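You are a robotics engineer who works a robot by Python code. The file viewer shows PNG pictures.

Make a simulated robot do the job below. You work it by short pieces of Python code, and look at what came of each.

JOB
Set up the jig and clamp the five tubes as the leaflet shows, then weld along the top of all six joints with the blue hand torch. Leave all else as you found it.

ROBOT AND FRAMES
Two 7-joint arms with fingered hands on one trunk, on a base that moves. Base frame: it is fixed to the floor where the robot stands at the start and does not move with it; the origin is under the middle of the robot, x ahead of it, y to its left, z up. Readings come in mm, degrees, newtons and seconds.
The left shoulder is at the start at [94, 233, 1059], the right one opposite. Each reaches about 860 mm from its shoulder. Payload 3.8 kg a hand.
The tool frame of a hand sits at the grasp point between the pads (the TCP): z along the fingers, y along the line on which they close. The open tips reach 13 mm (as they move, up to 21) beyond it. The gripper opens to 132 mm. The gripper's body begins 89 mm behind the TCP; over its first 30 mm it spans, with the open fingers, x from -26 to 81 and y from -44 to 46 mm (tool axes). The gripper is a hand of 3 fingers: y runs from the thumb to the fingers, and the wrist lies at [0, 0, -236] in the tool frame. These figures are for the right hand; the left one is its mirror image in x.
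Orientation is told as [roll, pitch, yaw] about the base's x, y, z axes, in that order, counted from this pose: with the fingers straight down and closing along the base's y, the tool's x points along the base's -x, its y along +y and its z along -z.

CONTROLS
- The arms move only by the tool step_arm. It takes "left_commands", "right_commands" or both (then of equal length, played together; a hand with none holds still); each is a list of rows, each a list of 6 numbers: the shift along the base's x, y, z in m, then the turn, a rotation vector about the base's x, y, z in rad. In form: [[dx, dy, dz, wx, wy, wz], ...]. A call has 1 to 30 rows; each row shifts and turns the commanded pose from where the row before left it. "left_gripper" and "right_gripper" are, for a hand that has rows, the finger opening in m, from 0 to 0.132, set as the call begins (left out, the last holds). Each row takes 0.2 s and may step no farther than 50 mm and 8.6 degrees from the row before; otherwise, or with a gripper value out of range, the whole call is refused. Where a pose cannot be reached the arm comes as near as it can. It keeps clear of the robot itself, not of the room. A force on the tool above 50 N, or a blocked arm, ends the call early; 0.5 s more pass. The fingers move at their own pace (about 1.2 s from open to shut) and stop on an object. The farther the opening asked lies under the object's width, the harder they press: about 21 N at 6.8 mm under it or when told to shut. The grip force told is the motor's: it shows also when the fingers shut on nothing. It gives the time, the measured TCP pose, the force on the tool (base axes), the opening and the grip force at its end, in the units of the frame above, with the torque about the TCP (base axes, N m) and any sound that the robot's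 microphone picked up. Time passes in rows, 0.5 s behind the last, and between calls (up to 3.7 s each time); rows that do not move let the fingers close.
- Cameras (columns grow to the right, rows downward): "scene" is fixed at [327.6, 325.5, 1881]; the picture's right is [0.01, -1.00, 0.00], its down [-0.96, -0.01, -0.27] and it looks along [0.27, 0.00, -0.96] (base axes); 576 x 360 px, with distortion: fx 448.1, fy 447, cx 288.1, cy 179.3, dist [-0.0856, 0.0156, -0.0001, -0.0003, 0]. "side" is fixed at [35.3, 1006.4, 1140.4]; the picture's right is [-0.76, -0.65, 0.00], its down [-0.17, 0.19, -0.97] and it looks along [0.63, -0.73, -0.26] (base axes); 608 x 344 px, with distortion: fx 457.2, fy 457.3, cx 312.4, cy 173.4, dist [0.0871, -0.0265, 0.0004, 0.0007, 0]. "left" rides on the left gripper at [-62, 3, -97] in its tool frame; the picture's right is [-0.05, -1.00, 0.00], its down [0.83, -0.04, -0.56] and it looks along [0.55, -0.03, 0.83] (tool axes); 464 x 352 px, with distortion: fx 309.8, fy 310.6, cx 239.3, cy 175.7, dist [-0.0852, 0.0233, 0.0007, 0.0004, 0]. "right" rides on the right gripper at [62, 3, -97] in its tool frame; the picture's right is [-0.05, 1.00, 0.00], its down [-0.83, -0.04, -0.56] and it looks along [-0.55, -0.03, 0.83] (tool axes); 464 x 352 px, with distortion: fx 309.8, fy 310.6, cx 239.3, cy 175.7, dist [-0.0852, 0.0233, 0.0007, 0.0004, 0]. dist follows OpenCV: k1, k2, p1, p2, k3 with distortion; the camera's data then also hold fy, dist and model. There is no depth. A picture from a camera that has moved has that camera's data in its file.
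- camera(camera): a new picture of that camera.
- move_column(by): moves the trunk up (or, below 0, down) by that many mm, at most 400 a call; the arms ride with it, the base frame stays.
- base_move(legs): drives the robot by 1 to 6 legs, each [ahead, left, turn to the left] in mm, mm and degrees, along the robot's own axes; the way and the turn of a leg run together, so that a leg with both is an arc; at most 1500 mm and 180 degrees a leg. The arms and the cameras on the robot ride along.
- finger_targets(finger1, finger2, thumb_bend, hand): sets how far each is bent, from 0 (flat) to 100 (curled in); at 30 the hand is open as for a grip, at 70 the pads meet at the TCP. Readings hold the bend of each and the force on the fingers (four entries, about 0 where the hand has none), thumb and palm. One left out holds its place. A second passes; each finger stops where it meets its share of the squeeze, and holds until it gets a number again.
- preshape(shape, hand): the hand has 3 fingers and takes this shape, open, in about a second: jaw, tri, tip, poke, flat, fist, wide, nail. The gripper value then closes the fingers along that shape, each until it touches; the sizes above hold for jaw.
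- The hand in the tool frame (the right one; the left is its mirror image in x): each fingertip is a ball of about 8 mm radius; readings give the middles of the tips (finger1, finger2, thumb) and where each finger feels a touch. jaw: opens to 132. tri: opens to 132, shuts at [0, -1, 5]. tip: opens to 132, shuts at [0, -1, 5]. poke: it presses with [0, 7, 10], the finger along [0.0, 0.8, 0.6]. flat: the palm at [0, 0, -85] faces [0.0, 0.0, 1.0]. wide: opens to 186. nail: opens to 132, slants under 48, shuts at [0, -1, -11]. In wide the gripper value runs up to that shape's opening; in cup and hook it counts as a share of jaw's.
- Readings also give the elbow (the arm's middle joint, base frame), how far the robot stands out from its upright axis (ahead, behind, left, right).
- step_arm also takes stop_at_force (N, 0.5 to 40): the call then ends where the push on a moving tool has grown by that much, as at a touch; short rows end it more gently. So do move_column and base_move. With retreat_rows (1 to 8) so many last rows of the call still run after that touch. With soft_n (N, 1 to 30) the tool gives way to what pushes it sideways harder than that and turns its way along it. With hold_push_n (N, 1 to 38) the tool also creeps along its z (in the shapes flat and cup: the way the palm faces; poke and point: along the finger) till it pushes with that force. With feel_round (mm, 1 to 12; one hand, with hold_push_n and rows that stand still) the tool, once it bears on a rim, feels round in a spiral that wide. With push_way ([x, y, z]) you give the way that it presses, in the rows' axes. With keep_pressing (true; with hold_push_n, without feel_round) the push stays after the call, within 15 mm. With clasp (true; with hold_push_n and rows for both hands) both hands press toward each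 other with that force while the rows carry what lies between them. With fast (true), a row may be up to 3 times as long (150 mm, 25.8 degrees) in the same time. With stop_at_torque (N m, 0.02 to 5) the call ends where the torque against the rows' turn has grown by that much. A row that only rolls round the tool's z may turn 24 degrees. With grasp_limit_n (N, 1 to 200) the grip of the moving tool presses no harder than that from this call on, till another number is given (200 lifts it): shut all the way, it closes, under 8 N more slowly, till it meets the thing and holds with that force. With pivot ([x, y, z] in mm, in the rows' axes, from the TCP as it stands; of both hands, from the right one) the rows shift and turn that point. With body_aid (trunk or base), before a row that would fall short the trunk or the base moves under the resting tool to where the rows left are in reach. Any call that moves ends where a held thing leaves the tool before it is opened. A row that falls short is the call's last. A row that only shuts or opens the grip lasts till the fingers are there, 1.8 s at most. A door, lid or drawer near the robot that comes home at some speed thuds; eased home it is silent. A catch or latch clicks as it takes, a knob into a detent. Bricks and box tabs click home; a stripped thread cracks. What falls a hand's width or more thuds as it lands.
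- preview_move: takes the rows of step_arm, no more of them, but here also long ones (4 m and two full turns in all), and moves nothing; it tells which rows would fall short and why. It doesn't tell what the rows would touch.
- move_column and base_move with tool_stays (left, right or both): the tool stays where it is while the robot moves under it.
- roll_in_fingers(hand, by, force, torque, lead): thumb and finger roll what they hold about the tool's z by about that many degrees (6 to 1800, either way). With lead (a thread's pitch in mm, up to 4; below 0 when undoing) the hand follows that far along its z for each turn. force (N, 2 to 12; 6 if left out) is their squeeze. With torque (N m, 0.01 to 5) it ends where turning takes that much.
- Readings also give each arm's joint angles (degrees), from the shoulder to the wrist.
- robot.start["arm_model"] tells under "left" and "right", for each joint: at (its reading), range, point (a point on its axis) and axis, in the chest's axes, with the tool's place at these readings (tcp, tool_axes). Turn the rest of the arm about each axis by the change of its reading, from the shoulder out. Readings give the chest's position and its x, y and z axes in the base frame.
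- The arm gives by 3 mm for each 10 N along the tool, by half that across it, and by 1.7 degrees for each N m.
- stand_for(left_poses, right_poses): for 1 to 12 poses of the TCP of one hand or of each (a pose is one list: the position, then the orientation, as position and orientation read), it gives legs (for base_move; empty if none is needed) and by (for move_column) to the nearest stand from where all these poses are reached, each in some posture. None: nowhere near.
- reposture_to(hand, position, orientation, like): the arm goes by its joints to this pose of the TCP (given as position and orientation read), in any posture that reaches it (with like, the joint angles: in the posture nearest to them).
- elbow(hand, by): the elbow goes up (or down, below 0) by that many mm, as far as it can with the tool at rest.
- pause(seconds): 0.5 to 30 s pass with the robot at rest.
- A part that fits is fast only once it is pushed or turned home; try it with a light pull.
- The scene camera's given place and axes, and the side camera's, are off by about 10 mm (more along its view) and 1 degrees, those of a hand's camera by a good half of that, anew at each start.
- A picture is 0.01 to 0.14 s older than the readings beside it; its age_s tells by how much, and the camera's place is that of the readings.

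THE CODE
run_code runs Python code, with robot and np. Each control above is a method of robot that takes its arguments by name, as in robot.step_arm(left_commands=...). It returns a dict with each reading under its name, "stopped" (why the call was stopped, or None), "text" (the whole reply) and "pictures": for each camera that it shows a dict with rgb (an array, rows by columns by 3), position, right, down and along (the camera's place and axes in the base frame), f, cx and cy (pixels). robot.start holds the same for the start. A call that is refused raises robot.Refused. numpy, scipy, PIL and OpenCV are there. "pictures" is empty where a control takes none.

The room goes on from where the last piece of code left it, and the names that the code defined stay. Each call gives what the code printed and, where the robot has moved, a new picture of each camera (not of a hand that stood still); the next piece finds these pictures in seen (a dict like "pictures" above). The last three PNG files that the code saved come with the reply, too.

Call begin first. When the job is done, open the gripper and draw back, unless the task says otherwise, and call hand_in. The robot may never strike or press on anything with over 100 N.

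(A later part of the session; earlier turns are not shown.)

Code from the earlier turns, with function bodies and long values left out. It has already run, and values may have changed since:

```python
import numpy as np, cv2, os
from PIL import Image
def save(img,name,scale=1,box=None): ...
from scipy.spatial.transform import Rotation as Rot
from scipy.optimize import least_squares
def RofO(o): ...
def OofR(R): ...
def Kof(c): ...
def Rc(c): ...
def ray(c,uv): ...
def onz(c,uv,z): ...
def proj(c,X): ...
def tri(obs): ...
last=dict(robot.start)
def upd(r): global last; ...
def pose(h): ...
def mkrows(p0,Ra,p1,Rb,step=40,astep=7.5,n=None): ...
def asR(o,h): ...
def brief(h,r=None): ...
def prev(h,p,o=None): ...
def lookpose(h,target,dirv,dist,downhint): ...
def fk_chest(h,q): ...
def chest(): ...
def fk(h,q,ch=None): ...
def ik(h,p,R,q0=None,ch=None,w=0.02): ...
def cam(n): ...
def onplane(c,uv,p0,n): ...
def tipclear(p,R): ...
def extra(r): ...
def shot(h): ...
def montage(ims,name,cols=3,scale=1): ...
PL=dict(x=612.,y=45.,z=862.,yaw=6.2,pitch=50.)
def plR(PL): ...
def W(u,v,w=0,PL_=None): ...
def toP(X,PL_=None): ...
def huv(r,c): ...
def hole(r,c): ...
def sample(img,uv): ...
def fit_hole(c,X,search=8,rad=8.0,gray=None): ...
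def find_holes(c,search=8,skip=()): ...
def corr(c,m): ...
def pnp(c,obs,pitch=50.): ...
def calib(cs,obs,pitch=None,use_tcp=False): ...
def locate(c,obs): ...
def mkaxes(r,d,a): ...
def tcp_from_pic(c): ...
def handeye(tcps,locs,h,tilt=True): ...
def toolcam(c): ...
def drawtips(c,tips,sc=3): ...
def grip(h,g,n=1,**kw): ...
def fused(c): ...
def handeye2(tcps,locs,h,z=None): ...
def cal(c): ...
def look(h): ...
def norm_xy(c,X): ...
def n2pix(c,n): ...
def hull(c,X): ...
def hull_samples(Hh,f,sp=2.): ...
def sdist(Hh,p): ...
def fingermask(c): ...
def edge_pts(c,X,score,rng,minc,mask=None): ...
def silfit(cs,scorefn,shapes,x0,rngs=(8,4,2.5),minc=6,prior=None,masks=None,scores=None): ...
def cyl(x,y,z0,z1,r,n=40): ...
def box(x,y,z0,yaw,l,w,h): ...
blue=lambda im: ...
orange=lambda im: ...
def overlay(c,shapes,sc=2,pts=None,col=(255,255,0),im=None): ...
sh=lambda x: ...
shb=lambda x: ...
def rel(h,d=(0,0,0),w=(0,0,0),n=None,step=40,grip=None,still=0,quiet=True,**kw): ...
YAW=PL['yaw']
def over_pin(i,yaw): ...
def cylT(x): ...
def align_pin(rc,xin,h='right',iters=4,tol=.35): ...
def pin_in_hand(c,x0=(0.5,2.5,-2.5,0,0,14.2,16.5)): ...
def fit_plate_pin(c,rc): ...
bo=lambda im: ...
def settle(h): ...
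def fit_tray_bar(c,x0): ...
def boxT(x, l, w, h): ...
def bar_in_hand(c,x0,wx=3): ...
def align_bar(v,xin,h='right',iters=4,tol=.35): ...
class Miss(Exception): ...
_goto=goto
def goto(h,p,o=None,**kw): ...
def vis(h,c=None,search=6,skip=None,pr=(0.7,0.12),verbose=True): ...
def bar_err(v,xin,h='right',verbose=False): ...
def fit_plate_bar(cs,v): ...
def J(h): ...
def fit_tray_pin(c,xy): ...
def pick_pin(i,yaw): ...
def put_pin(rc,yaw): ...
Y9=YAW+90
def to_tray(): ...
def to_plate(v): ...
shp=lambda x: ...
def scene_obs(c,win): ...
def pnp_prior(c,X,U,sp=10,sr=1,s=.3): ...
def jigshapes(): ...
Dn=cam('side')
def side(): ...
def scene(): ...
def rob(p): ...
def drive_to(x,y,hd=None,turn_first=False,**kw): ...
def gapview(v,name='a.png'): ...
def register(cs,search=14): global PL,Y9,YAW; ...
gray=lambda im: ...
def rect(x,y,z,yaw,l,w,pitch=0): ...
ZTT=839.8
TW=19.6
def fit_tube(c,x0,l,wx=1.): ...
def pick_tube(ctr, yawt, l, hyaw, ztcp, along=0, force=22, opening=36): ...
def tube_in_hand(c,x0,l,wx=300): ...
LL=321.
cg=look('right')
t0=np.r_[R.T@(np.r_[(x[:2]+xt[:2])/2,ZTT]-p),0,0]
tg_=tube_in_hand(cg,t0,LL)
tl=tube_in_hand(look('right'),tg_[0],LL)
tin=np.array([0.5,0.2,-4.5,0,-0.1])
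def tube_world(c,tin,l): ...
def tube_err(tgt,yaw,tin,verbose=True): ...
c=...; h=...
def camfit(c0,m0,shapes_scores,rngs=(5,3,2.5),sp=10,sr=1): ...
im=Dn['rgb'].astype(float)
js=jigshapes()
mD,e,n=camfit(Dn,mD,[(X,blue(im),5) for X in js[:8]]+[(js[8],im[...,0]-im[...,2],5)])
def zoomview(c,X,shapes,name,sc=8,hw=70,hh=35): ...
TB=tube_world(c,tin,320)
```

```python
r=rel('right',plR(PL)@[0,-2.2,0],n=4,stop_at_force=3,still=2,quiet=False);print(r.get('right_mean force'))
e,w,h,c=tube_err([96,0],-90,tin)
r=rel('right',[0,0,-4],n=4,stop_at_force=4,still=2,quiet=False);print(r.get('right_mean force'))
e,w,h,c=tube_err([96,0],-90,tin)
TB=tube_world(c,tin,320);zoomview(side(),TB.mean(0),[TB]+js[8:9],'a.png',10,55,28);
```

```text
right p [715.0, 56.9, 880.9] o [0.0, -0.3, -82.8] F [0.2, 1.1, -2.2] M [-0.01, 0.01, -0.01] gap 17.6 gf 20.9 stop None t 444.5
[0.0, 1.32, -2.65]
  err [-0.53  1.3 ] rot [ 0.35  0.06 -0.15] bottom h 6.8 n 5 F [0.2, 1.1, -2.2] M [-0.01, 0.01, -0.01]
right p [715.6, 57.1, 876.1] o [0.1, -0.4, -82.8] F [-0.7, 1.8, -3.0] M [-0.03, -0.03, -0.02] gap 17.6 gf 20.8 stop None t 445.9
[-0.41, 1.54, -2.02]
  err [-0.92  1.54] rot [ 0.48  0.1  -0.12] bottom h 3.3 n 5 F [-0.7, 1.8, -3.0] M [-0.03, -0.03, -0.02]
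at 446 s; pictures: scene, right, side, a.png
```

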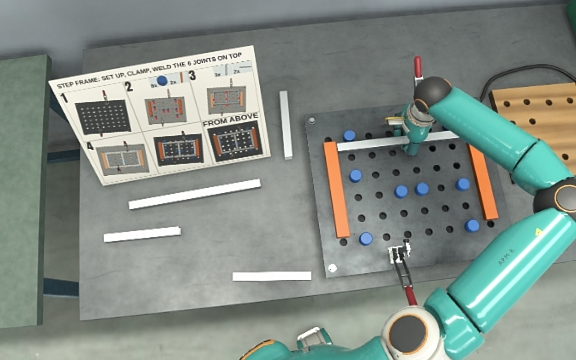

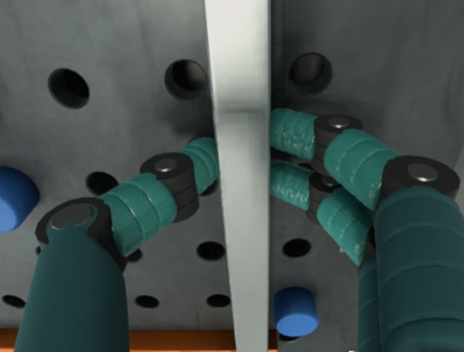

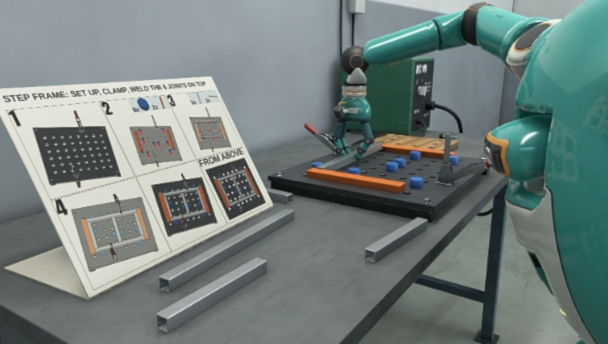

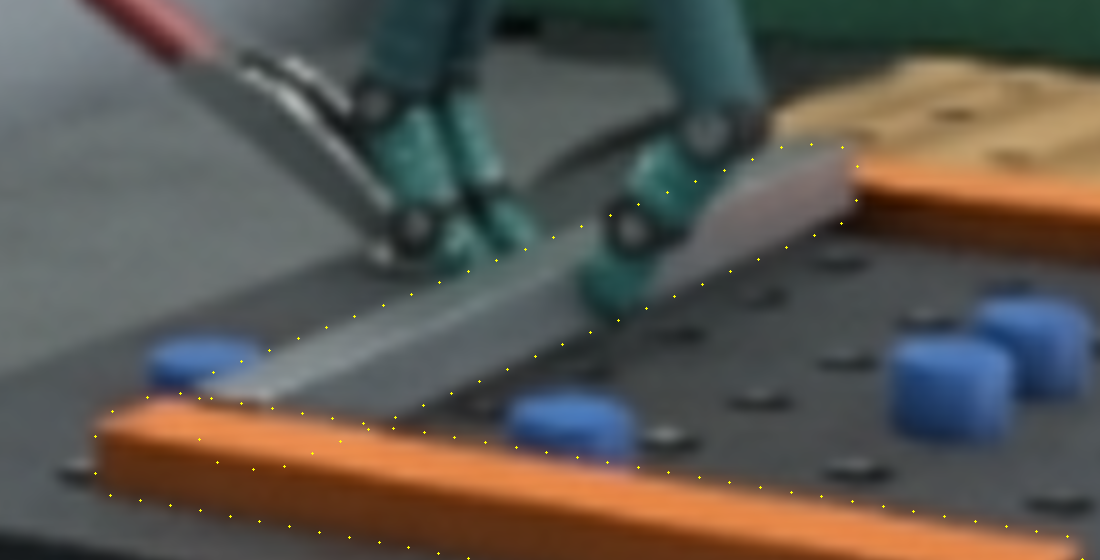

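```python
r=rel('right',plR(PL)@[0,.5,-6],n=6,stop_at_force=6,quiet=False)
e,w,h,c=tube_err([96,0],-90,tin)
r=rel('right',plR(PL)@[7,0,0.5],step=1,stop_at_force=6,quiet=False)
e,w,h,c=tube_err([101,0],-90,tin)
grip('right',34);brief('right')
rel('right',[0,0,60],step=15)
goto('right',W(40,0,150),[0,0,YAW],grip=110,quiet=True);settle('right');J('right')
p,R,c,n=vis('right');save(c['rgb'],'a.png',3,(0,60,464,260));cL2=c
```

```text
right p [714.4, 57.6, 871.1] o [0.2, -0.4, -82.8] F [-0.5, -0.7, 2.3] M [0.02, -0.02, 0.0] gap 17.6 gf 20.9 stop None t 447.3
  err [-0.1   1.29] rot [ 0.45  0.19 -0.12] bottom h -1.5 n 5 F [-0.5, -0.7, 2.3] M [0.02, -0.02, 0.0]
right p [721.1, 58.1, 871.7] o [-0.1, -0.4, -82.8] F [-4.8, -0.8, 0.0] M [0.04, 0.0, 0.01] gap 17.6 gf 21.1 stop None t 449.2
  err [-0.6   0.92] rot [ 0.39 -0.06 -0.2 ] bottom h -1.5 n 4 F [-4.8, -0.8, 0.0] M [0.04, 0.0, 0.01]
right p [720.5, 58.1, 872.0] o [0.0, -0.3, -82.8] F [0.6, -0.1, 0.9] M [-0.01, -0.02, 0.0] gap 33.9 gf 0.1 stop None t 451.0
  q [75.8, 119.0, -53.3, 107.4, 112.9, -86.9, -53.2] elbow [427.9, -132.9, 1247.5] chest [112.3, 304.6, 1121.9]
vis n 10 shift [ 1.71  0.31  0.68  0.   -0.06 -0.07] rms 0.09
at 455 s; pictures: scene, right, side, a.png
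```

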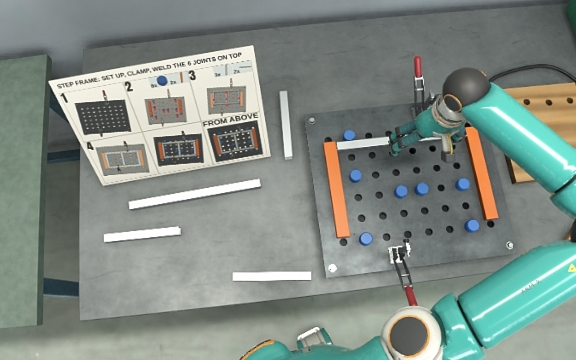

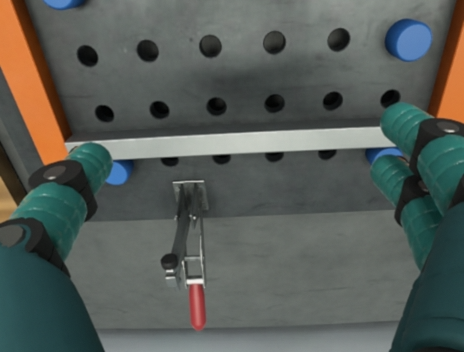

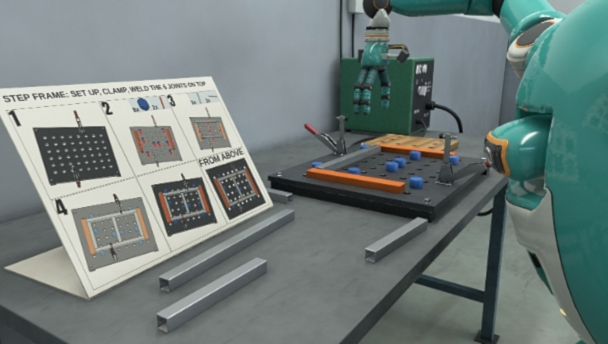

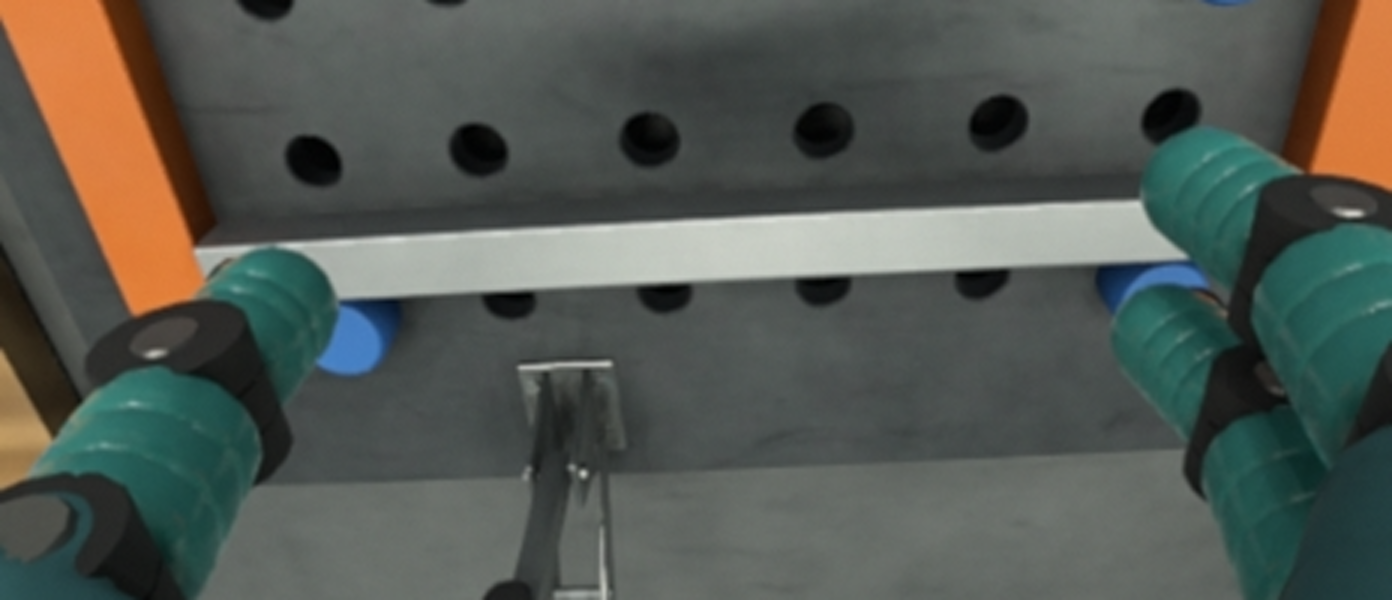

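```python
print('far tube',silfit([cL2],gray,lambda x:[rect(*W(x[0],0,20),YAW+90+x[1],320,TW)],[101,0],rngs=(4,2.5),minc=4))
tv=[]
goto('right',[600,250,1010],[0,0,YAW+30],grip=132,quiet=True)
for p,o in (([640,310,990],[0,0,10]),([520,520,990],[0,0,10]),([560,480,980],[0,0,100]),([500,600,980],[0,0,100]),([430,340,990],[0,0,95])):
    goto('right',p,o,quiet=True);J('right');settle('right');tv.append(look('right'))
TUBES={'S1':(486.7,671.1,96.6,180),'L1':(585.3,553.6,100.5,320),'S2':(394.7,365.4,91,180),'S3':(768.5,338.3,4.6,180)}
for k,(x,y,a,l) in TUBES.items():
    xx,e,n=silfit(tv,gray,lambda x:[rect(*x)],[x+2,y,ZTT,a,l,TW],rngs=(8,4,2.5),minc=4,prior=lambda x:[(x[2]-ZTT)*2]);print(k,xx,round(e,2),n);TUBES[k]=(xx[0],xx[1],xx[3],l)
montage([overlay(c,[rect(x,y,ZTT,a,l,TW) for x,y,a,l in TUBES.values()],1) for c in tv],'a.png',3,1)
```

```text
far tube (array([100.96,  -0.05]), np.float64(0.09510329357939963), 287)
  q [96.9, 75.6, -54.7, 104.6, 99.1, -101.7, -16.6] elbow [577.6, 23.7, 1164.7] chest [114.8, 304.3, 1116.0]
  q [111.3, 39.3, -64.1, 90.3, 95.7, -100.9, 6.3] elbow [575.5, 232.4, 1169.2] chest [112.2, 303.5, 1121.4]
  q [105.5, 46.4, -61.1, 93.5, 93.5, -101.8, -89.1] elbow [586.4, 189.5, 1151.8] chest [112.1, 303.0, 1124.0]
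  q [114.6, 24.9, -65.0, 72.4, 91.3, -100.5, -87.6] elbow [533.4, 309.4, 1164.7] chest [112.4, 303.7, 1120.9]
  q [105.7, 64.8, -56.3, 136.3, 108.5, -96.9, -57.8] elbow [585.3, 89.4, 1183.0] chest [112.4, 304.0, 1121.1]
S1 [490.2  676.76 839.64  96.68 179.64  18.77] 0.1 569
L1 [589.29 556.21 840.3  100.74 318.69  19.38] 0.17 1087
S2 [397.35 370.6  840.21  91.38 169.75  18.73] 0.07 234
S3 [777.51 339.71 835.96   4.75 182.77  19.62] 0.06 164
at 467 s; pictures: scene, right, side, a.png
```

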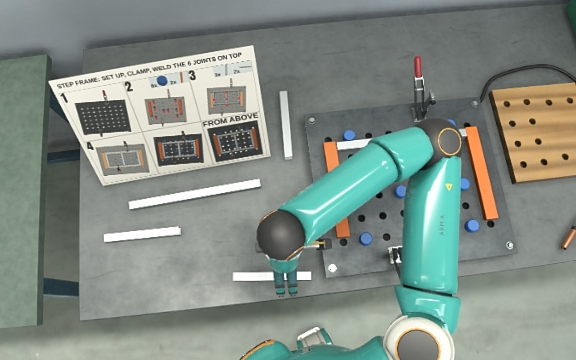

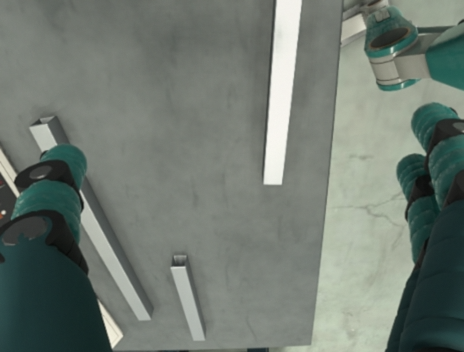

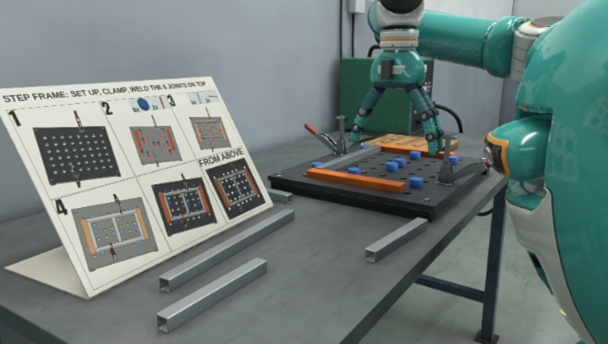

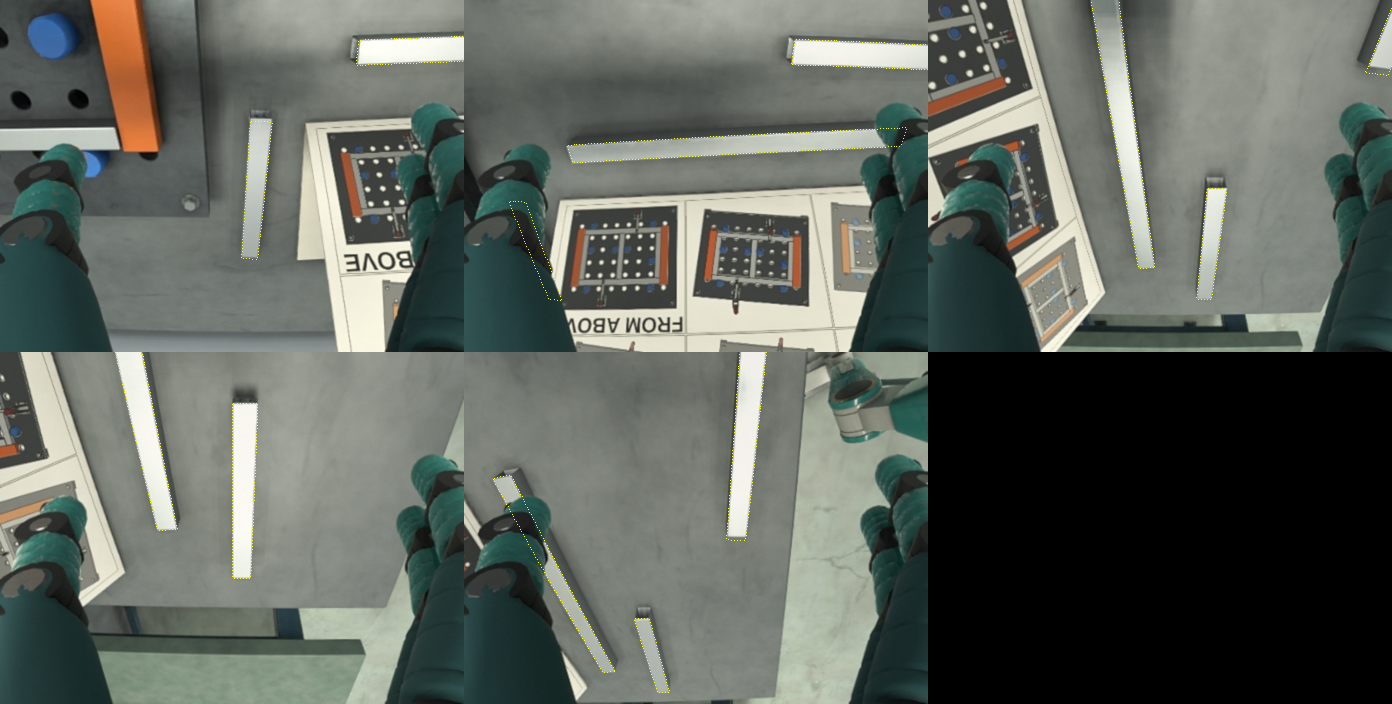

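```python
x_,y_,a_,_=TUBES['L1'];LL=319.5
goto('right',[560,480,980],[0,0,100],quiet=True,grip=36)
x=pick_tube(np.array([x_,y_]),a_,LL,a_,836.)
cg=look('right');p,R=cg['ftcp'];t0=np.r_[R.T@(np.r_[(x[:2]+[x_,y_])/2,ZTT+.3]-p),0,0];print(t0)
tg_=tube_in_hand(cg,t0,LL);print(tg_)
r=rel('right',[0,0,20],step=4,still=2,quiet=False,stop_at_force=10)
rel('right',[-10,0,90],step=20)
goto('right',W(-30,250,88),[0,0,Y9],step=25,quiet=True)
goto('right',W(-40,0,88),[0,0,Y9],step=25,quiet=True);J('right')
goto('right',W(-94,0,75),[0,0,Y9],step=15,quiet=True)
goto('right',W(-94,0,42),[0,0,Y9],step=12);settle('right');J('right')
tl=tube_in_hand(look('right'),tg_[0],LL);print(tl)
tin=np.array([t0[0],tl[0][1],t0[2]+.5,0,tl[0][4]])
e,w,h,c=tube_err([-95,0],90,tin)
TB=tube_world(c,tin,319.5);zoomview(side(),TB.mean(0),[TB]+js[8:9],'a.png',10,60,30);zoomview(scene(),TB.mean(0),[TB]+js[8:],'b.png',7,95,30);
```

```text
q [102.5, 31.8, -71.3, 71.2, 84.8, -89.0, -100.2] elbow [562.7, 257.3, 1105.1] chest [112.5, 302.6, 1122.0]
tube [-2.73 12.79  0.08 -7.12] 0.14 346
Traceback (most recent call last):
  File "code69", line 4, in <module>
    x=pick_tube(np.array([x_,y_]),a_,LL,a_,836.)
  File "code60", line 13, in pick_tube
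    assert np.linalg.norm(x[:2]-ctr)<4 and abs(x[2]-yawt)<2 and n>100
           ^^^^^^^^^^^^^^^^^^^^^^^^^^^^^^^^^^^^^^^^^^^^^^^^^^^^^^^^^^
AssertionError
at 471 s; pictures: scene, right, side
```

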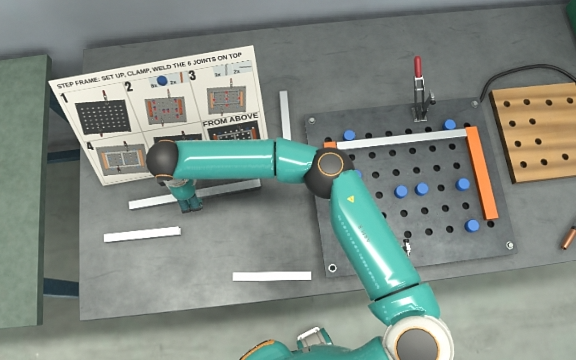

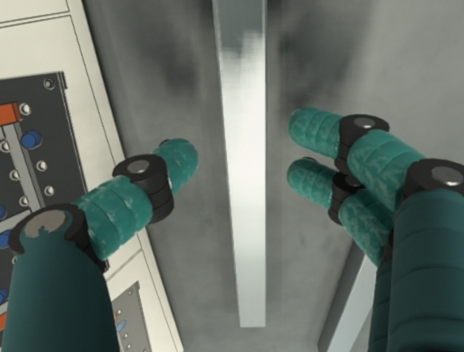

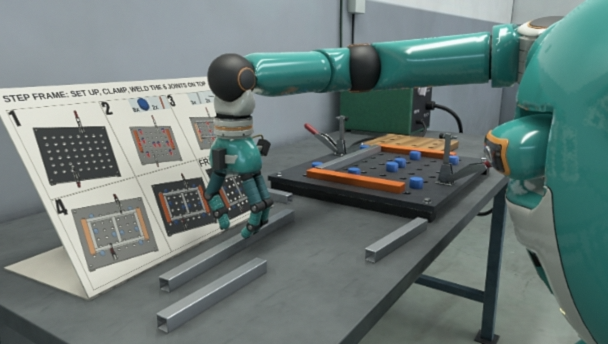

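```python
ZTT=840.1
def fit_tube(c,x0,l,wx=1.):
    x0=np.array(x0,float);a=np.radians(x0[2]);ax=np.array([np.cos(a),np.sin(a)])
    x,e,n=silfit([c],gray,lambda x:[rect(x[0],x[1],ZTT,x[2],l,x[3])],np.r_[x0,19],rngs=(8,4,2.5),minc=4,prior=lambda x:[(x[:2]-x0[:2])@ax*wx])
    print('   width',x[3].round(1));x[3]=ZTT;return x,e,n
def tube_in_hand(c,x0,l):
    x0=np.array(x0,float)
    x,e,n=silfit([toolcam(c)],gray,lambda x:[rect(x0[0],x[0],x0[2],x[1],l,x[2],x0[3])],[x0[1],x0[4],19],rngs=(8,4,2.5),minc=4)
    return np.array([x0[0],x[0],x0[2],x0[3],x[1]]),round(e,2),n,x[2].round(1)
x=pick_tube(np.array([x_,y_]),a_,LL,a_,836.)
cg=look('right');p,R=cg['ftcp'];t0=np.r_[R.T@(np.r_[(x[:2]+[x_,y_])/2,ZTT]-p),0,0];print(t0)
tg_=tube_in_hand(cg,t0,LL);print(tg_)
r=rel('right',[0,0,20],step=4,still=2,quiet=False,stop_at_force=10)
rel('right',[-10,0,90],step=20)
goto('right',W(-30,250,88),[0,0,Y9],step=25,quiet=True)
goto('right',W(-40,0,88),[0,0,Y9],step=25,quiet=True);J('right')
goto('right',W(-94,0,75),[0,0,Y9],step=15,quiet=True)
goto('right',W(-94,0,42),[0,0,Y9],step=12);settle('right');J('right')
tl=tube_in_hand(look('right'),tg_[0],LL);print(tl)
tin=np.array([t0[0],tl[0][1],t0[2]+.5,0,tl[0][4]])
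e,w,h,c=tube_err([-95,0],90,tin)
TB=tube_world(c,tin,319.5);zoomview(side(),TB.mean(0),[TB]+js[8:9],'a.png',10,60,30);zoomview(scene(),TB.mean(0),[TB]+js[8:],'b.png',7,95,30);
```

```text
q [102.9, 31.8, -71.5, 71.0, 85.5, -89.4, -99.9] elbow [562.2, 260.3, 1105.2] chest [112.5, 303.7, 1121.2]
   width 18.7
tube [0.17 1.81 0.04 0.  ] 0.16 347
right p [591.3, 557.6, 835.4] o [-0.1, 0.1, 101.0] F [0.2, -0.7, -0.5] M [-0.01, -0.04, -0.01] gap 36.4 gf 0.0 stop None t 475.6
right p [589.4, 558.4, 834.8] o [-0.1, 0.1, 101.0] F [0.1, -0.1, 0.0] M [-0.02, -0.02, 0.0] gap 18.7 gf 21.0 stop None t 477.4
[8.6, 8.7, 0.0, 0.0, 17.3, 0.0] [[11.9, 9.4, 3.6], [-10.4, 9.7, 5.0], [0.2, -10.0, 3.3]]
[ 0.86  0.11 -5.58  0.    0.  ]
(array([ 0.86, -0.24, -5.58,  0.  ,  0.09]), np.float64(0.16), 294, np.float64(19.4))
right p [589.4, 558.3, 855.5] o [-0.1, 0.1, 101.0] F [-0.1, -0.3, -2.3] M [-0.04, 0.01, -0.03] gap 18.6 gf 20.8 stop None t 479.6
  q [79.5, 130.7, -69.0, 128.1, 110.5, -71.3, -138.6] elbow [369.6, -151.3, 1266.0] chest [113.4, 303.0, 1122.0]
right p [526.5, 35.2, 897.3] o [0.1, 0.1, 97.2] F [0.5, 0.2, -2.1] M [0.02, 0.03, -0.03] gap 18.6 gf 20.9 stop None t 488.4
  q [75.4, 135.3, -76.7, 139.4, 102.8, -59.4, -134.6] elbow [346.1, -152.3, 1278.7] chest [113.6, 303.2, 1122.0]
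(array([ 0.86,  0.22, -5.58,  0.  ,  0.51]), np.float64(0.42), 288, np.float64(19.3))
  err [-2.03  1.02] rot [ 0.14 -0.03  0.47] bottom h 25.6 n 2 F [0.6, -0.8, -3.4] M [0.03, 0.0, -0.03]
at 489 s; pictures: scene, right, side, a.png, b.png
```

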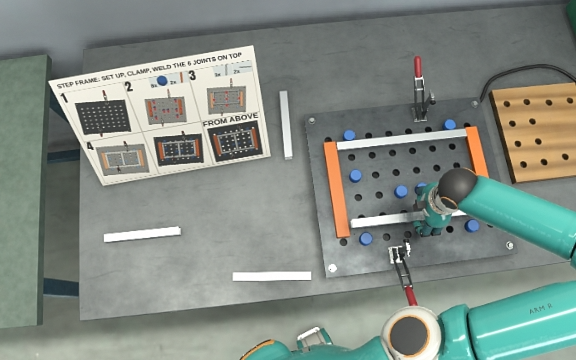

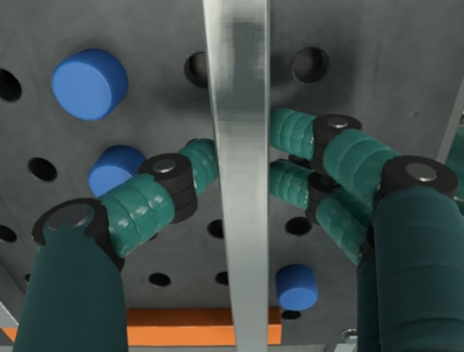

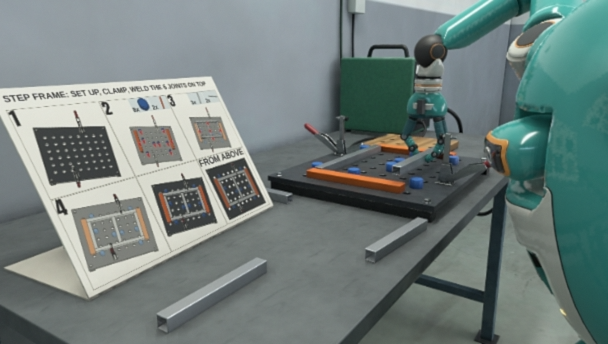

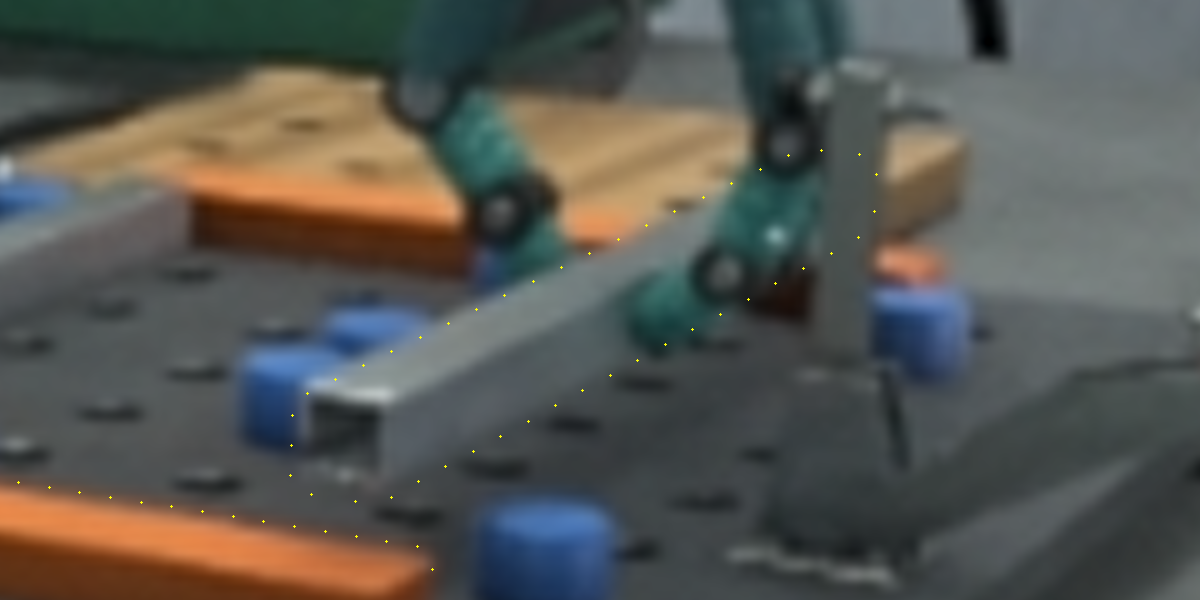

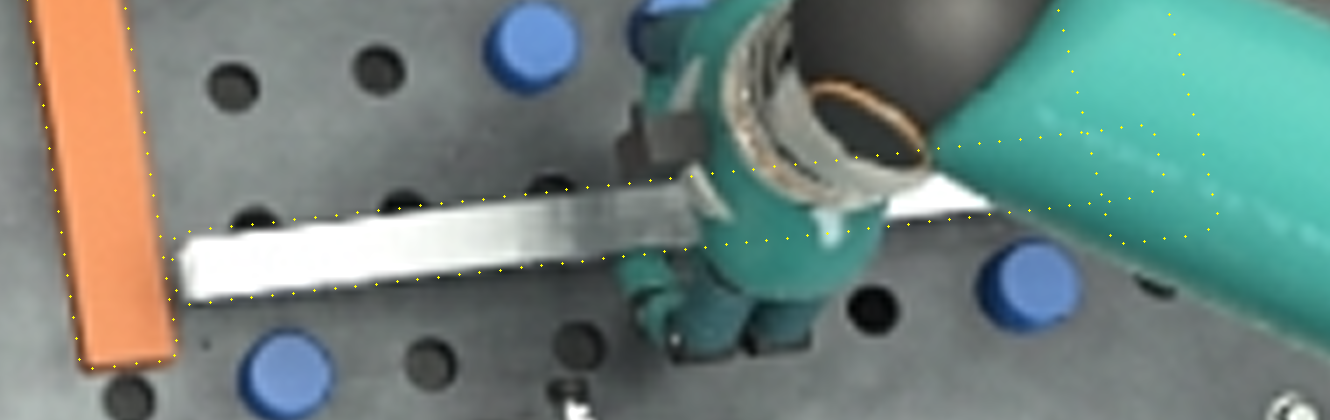

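```python
rel('right',plR(PL)@(e+[0,0,-2]),plR(PL)@w*.6,still=1)
e,w,h,c=tube_err([-95,0],90,tin)
rel('right',plR(PL)@(e*.5+[0,0,-2]),still=1)
e,w,h,c=tube_err([-95,0],90,tin)
r=rel('right',plR(PL)@(e*.4+[0,0,-h+8]),step=1.5,stop_at_force=2.5,still=2,quiet=False)
e,w,h,c=tube_err([-95,0],90,tin)
TB=tube_world(c,tin,319.5);zoomview(side(),TB.mean(0),[TB]+js[8:9],'a.png',10,60,30);
```

```text
err [ 0.01 -0.58] rot [ 0.12 -0.02 -0.05] bottom h 24.1 n 2 F [0.4, 0.6, -2.7] M [-0.03, -0.01, 0.02]
  err [-0.22  0.69] rot [ 0.08 -0.   -0.06] bottom h 21.9 n 3 F [-0.2, 1.0, -2.9] M [0.0, -0.03, 0.02]
right p [524.9, 34.9, 881.0] o [0.1, 0.2, 97.7] F [-0.5, -0.2, -2.7] M [-0.04, 0.0, 0.0] gap 18.6 gf 21.5 stop None t 492.4
  err [0.15 0.51] rot [ 0.14 -0.02 -0.02] bottom h 8.2 n 4 F [-0.5, -0.2, -2.7] M [-0.04, 0.0, 0.0]
at 492 s; pictures: scene, right, side, a.png
```

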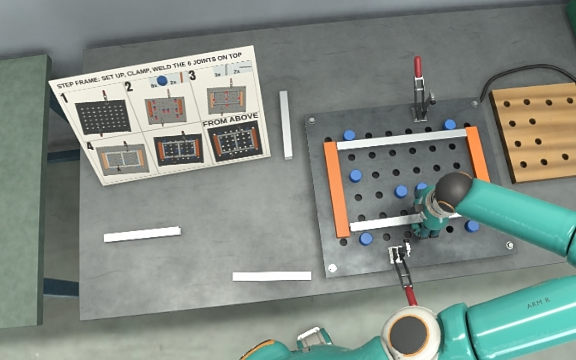

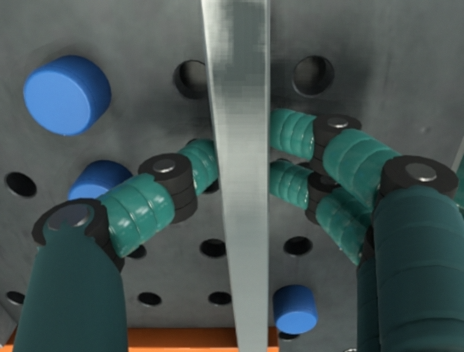

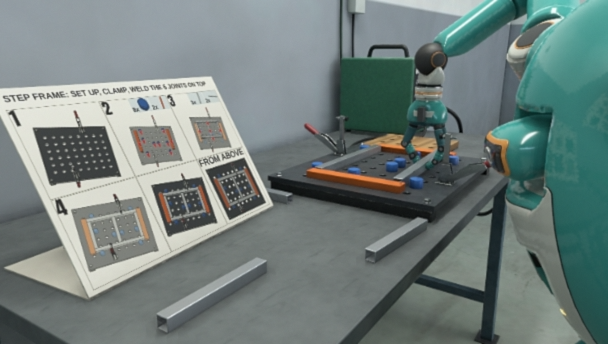

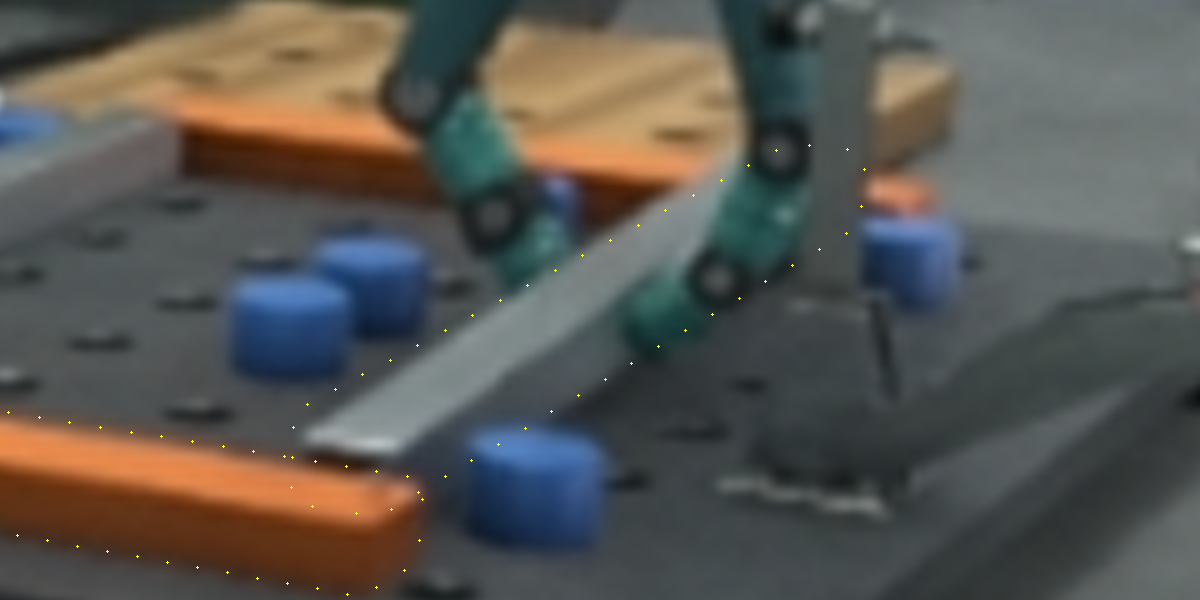

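```python
r=rel('right',plR(PL)@[0,2.2,0],n=4,stop_at_force=3,still=2,quiet=False)
e,w,h,c=tube_err([-95,0],90,tin)
r=rel('right',[0,0,-5],n=5,stop_at_force=4,still=2,quiet=False)
e,w,h,c=tube_err([-95,0],90,tin)
r=rel('right',plR(PL)@[0,-.4,-h-3],step=1,stop_at_force=6,quiet=False)
e,w,h,c=tube_err([-95,0],90,tin)
if h<0.5:
    r=rel('right',plR(PL)@[-8,0,0.5],step=1,stop_at_force=6,quiet=False)
    e,w,h,c=tube_err([-101,0],90,tin)
    grip('right',34);brief('right')
    rel('right',[0,0,70],step=15)
    goto('right',W(0,60,140),[0,0,Y9],quiet=True);settle('right')
```

```text
right p [524.8, 36.7, 881.5] o [0.1, 0.2, 97.7] F [0.0, 0.4, -2.7] M [-0.04, -0.02, 0.02] gap 18.6 gf 21.7 stop None t 493.8
  err [-0.2  -1.52] rot [0.14 0.04 0.03] bottom h 8.1 n 4 F [0.0, 0.4, -2.7] M [-0.04, -0.02, 0.02]
right p [525.1, 37.2, 878.5] o [0.1, 0.2, 97.7] F [-0.3, -0.3, -2.0] M [-0.09, -0.02, -0.02] gap 18.6 gf 20.4 stop stopped in row 4 (right hand): the force on the tool changed by as much as was asked; the commanded pose now lies on the row's line, as far along as the tool got t 495.2
    stopped in row 4 (right hand): the force on the tool changed by as much as was asked; the commanded pose now lies on the row's line, as far along as the tool got
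  err [ 0.05 -1.98] rot [0.12 0.   0.02] bottom h 6.4 n 4 F [-0.3, -0.3, -2.0] M [-0.09, -0.02, -0.02]
right p [524.2, 37.3, 870.0] o [0.1, 0.1, 97.7] F [-0.9, 0.3, -0.6] M [0.04, 0.03, -0.03] gap 18.3 gf 20.6 stop None t 497.7
  err [-0.07 -1.83] rot [ 0.04 -0.06 -0.04] bottom h -1.8 n 4 F [-0.9, 0.3, -0.6] M [0.04, 0.03, -0.03]
right p [518.2, 35.8, 871.0] o [0.1, 0.1, 97.7] F [2.2, -0.1, -3.3] M [-0.01, -0.01, -0.03] gap 18.0 gf 20.5 stop None t 499.7
  err [ 0.97 -1.88] rot [ 0.07 -0.06 -0.05] bottom h -1.7 n 3 F [2.2, -0.1, -3.3] M [-0.01, -0.01, -0.03]
right p [516.5, 36.3, 870.7] o [0.1, 0.1, 97.7] F [0.4, 0.3, 0.9] M [0.0, -0.02, -0.02] gap 34.7 gf 0.1 stop None t 501.0
at 504 s; pictures: scene, right, side
```

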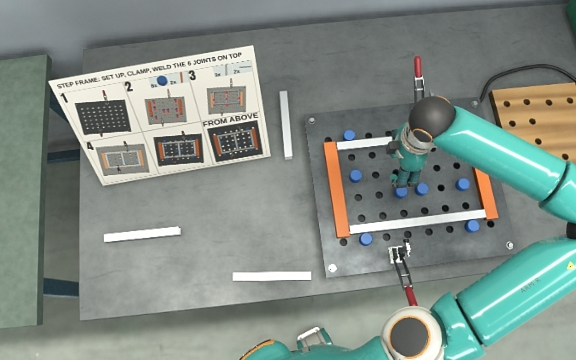

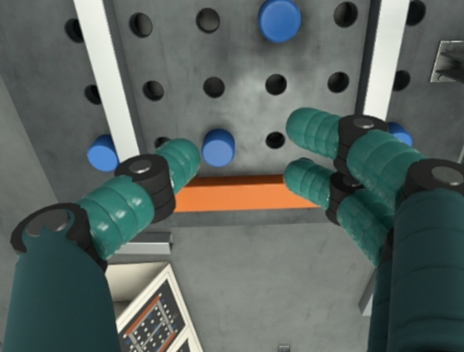

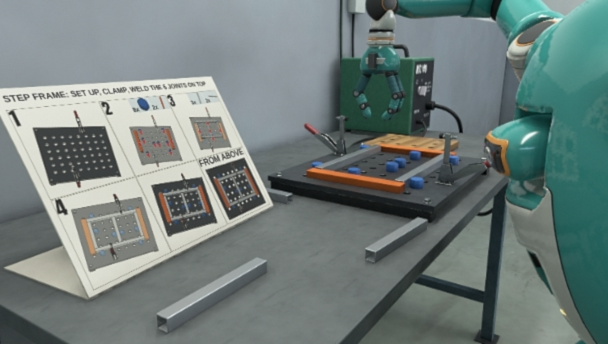

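```python
grip('right',132);vv=[]
for uv,o in (((-30,70,130),[0,0,Y9+25]),((0,0,150),[0,0,YAW]),((-30,-60,130),[0,0,YAW-115])):
    _goto('right',W(*uv),o,quiet=True);settle('right');J('right');p,R,c,n=vis('right');vv.append(c)
print('near',silfit([vv[0],vv[2]],gray,lambda x:[rect(*W(x[0],x[4],x[2]),YAW+90+x[1],x[5],19.2,x[3])],[-101,0,20,0,0,319.5],rngs=(4,2.5),minc=4))
print('far',silfit(vv,gray,lambda x:[rect(*W(x[0],x[4],x[2]),YAW+90+x[1],x[5],19.2,x[3])],[101,0,20,0,0,319.5],rngs=(4,2.5),minc=4))
montage([vv[0]['rgb'],vv[2]['rgb']],'a.png',2,1.6)
```

```text
q [77.9, 120.4, -51.9, 127.1, 113.2, -82.1, -150.3] elbow [419.5, -138.5, 1253.2] chest [113.7, 303.6, 1121.0]
vis n 8 shift [ 0.52 -0.24  0.51 -0.02 -0.08  0.03] rms 0.12
  q [71.8, 127.8, -52.0, 116.1, 117.4, -81.3, -53.4] elbow [385.7, -141.6, 1274.4] chest [112.5, 304.1, 1120.2]
vis n 14 shift [ 0.9   0.37  0.33  0.03 -0.06  0.01] rms 0.07
  q [60.7, 140.9, -58.9, 118.0, 124.6, -67.3, 45.5] elbow [334.8, -126.2, 1322.7] chest [112.5, 303.3, 1121.4]
vis n 8 shift [ 0.65 -0.53  0.43  0.01 -0.11 -0.01] rms 0.13
near (array([-101.66,    0.4 ,   18.7 ,    0.91,    1.48,  319.25]), np.float64(0.09265442634987842), 527)
far (array([100.88,  -0.02,  20.31,  -0.01,  -0.44, 317.34]), np.float64(0.2522363116543348), 550)
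at 515 s; pictures: scene, right, side, a.png
```

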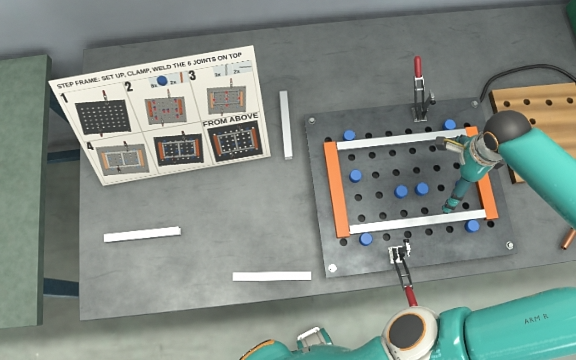

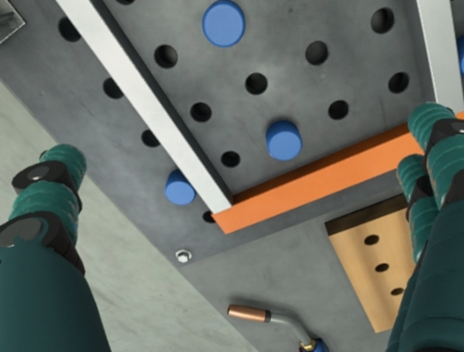

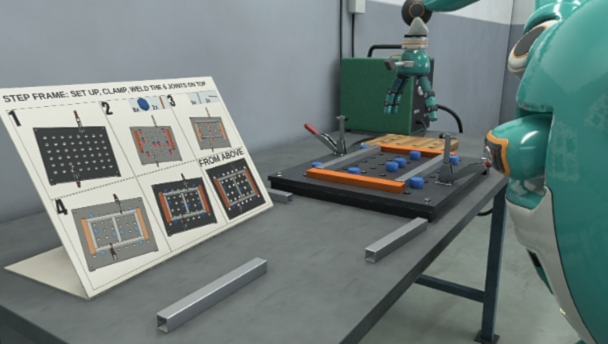

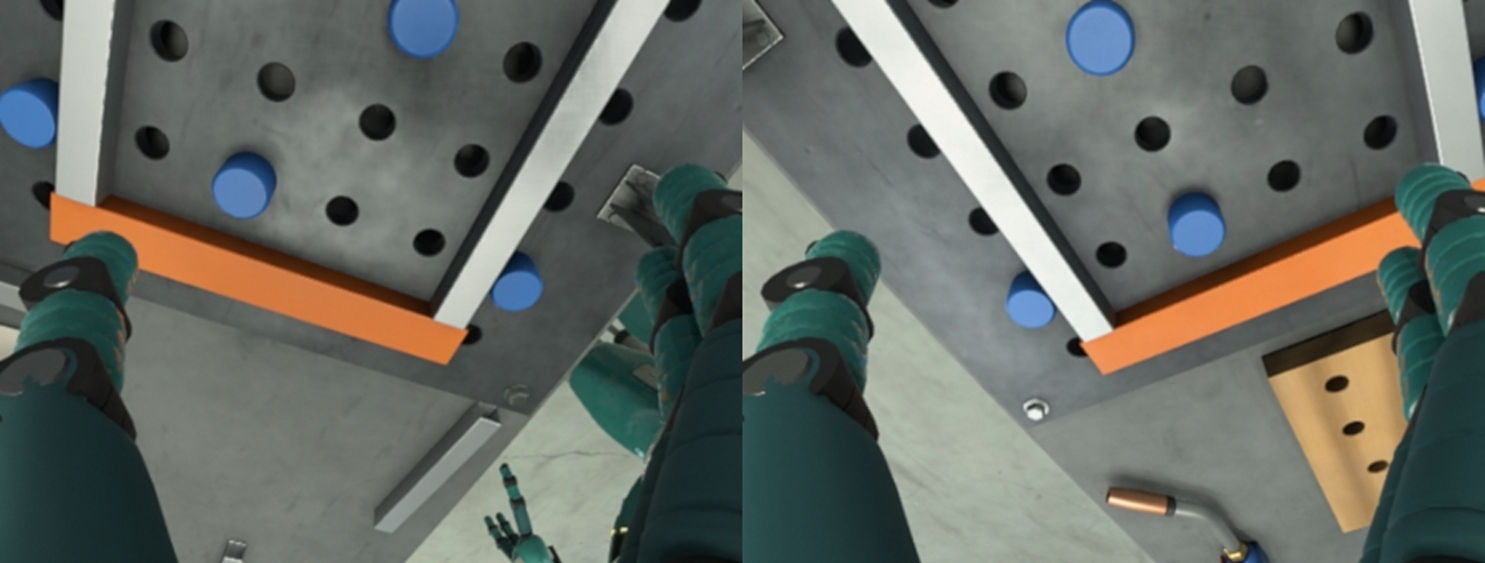

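```python
goto('right',W(-20,100,150),[0,0,YAW-20],quiet=True,grip=36)
goto('right',[480,330,1000],[0,0,91],quiet=True)
goto('right',[398,330,960],[0,0,91],quiet=True);settle('right');J('right');c1=look('right')
x_,y_,a_,_=TUBES['S2'];SL=179.6
xx,e,n=silfit([c1,tv[4]],gray,lambda x:[rect(x[0],x[1],ZTT,x[2],SL,x[3])],[x_,365.5,a_,19],rngs=(8,4,2.5),minc=4);print(xx,e,n)
x=pick_tube(xx[:2],xx[2],SL,xx[2],836.,along=-14)
cg=look('right');p,R=cg['ftcp'];t0=np.r_[R.T@(np.r_[(x[:2]+xx[:2])/2,ZTT]-p),0,0];print(t0)
def short_in_hand(c,x0):
    x0=np.array(x0,float)
    x,e,n=silfit([toolcam(c)],gray,lambda x:[rect(x[3],x[0],x0[2],x[1],SL,x[2],x0[3])],[x0[1],x0[4],19,x0[0]],rngs=(8,4,2.5),minc=4)
    return np.array([x[3],x[0],x0[2],x0[3],x[1]]),round(e,2),n,x[2].round(1)
tg_=short_in_hand(cg,t0);print(tg_)
r=rel('right',[0,0,20],step=4,still=2,quiet=False,stop_at_force=10)
rel('right',[0,0,90],step=20,still=1)
print(short_in_hand(look('right'),tg_[0]))
```

```text
q [99.7, 60.0, -54.1, 143.7, 103.8, -97.2, -43.8] elbow [593.9, 106.5, 1151.7] chest [112.4, 303.8, 1122.4]
[397.51 366.41  91.39  18.63] 0.09500933304494862 417
  q [92.3, 48.9, -68.6, 135.7, 82.7, -93.6, -45.8] elbow [589.2, 150.6, 1084.2] chest [113.7, 302.5, 1122.3]
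   width 18.5
tube [ 0.22  0.94 -0.02  0.  ] 0.06 270
right p [398.0, 380.7, 835.8] o [0.2, -0.2, 91.3] F [-0.4, 0.1, 0.4] M [-0.01, 0.01, -0.02] gap 35.5 gf 0.1 stop None t 526.8
right p [398.2, 380.7, 835.6] o [0.2, -0.2, 91.3] F [0.0, -1.0, 0.2] M [0.02, 0.01, 0.0] gap 17.2 gf 20.9 stop None t 528.1
[8.3, 9.2, 0.0, 0.0, 17.6, 0.0] [[12.4, 11.3, 3.9], [-11.3, 10.7, 4.9], [-0.6, -9.3, 3.4]]
[13.57  0.46 -4.82  0.    0.  ]
(array([12.06,  0.95, -4.82,  0.  ,  0.03]), np.float64(0.09), 262, np.float64(18.6))
right p [399.5, 380.8, 856.5] o [0.2, -0.3, 91.3] F [0.8, -0.4, -0.6] M [0.01, 0.02, 0.01] gap 17.6 gf 21.0 stop None t 529.7
(array([10.54,  1.01, -4.82,  0.  ,  0.12]), np.float64(0.09), 259, np.float64(18.5))
at 531 s; pictures: scene, right, side
```

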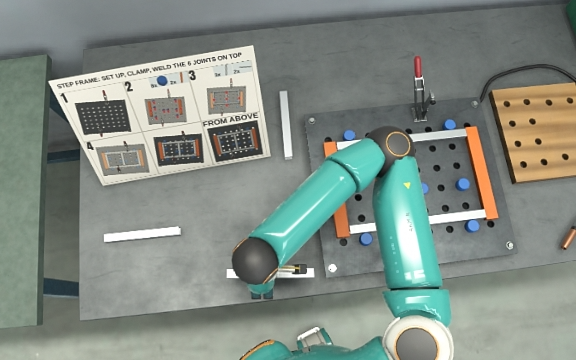

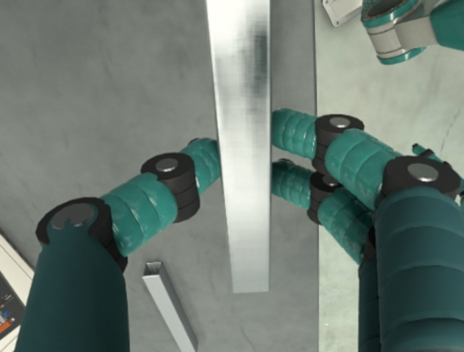

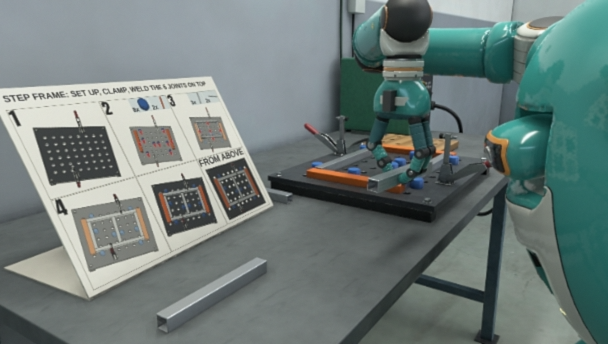

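```python
goto('right',W(-30,300,90),[0,0,Y9],step=25,quiet=True)
goto('right',W(0,150,90),[0,0,Y9],step=25,quiet=True)
goto('right',W(13,0,90),[0,0,YAW],step=25,quiet=True)
goto('right',W(13,-1,44),[0,0,YAW],step=12);settle('right');J('right')
tl=short_in_hand(look('right'),tg_[0]);print(tl)
tin=np.array([12.8,tl[0][1],-4.5,0,tl[0][4]])
e,w,h,c=tube_err([0,0],0,tin)
def longs(): return [box(*W(u,0,0),YAW+90,319.5,20,20) for u in(101,-101)]
TB=tube_world(c,tin,180);zoomview(side(),TB.mean(0),[TB]+js[8:9],'a.png',10,60,30);
```

```text
right p [634.6, 46.9, 900.1] o [-0.2, 0.0, 7.0] F [0.5, 0.3, -1.1] M [0.0, 0.02, 0.0] gap 17.3 gf 20.8 stop None t 539.0
  q [65.5, 120.3, -61.8, 117.5, 107.0, -66.4, -49.7] elbow [421.9, -136.9, 1249.8] chest [113.9, 303.0, 1121.3]
(array([ 9.43,  0.91, -4.82,  0.  ,  0.01]), np.float64(0.25), 258, np.float64(18.4))
  err [-1.84  0.64] rot [0.28 0.07 0.21] bottom h 27.5 n 3 F [-0.3, 0.7, -0.8] M [-0.01, -0.04, 0.01]
at 539 s; pictures: scene, right, side, a.png
```

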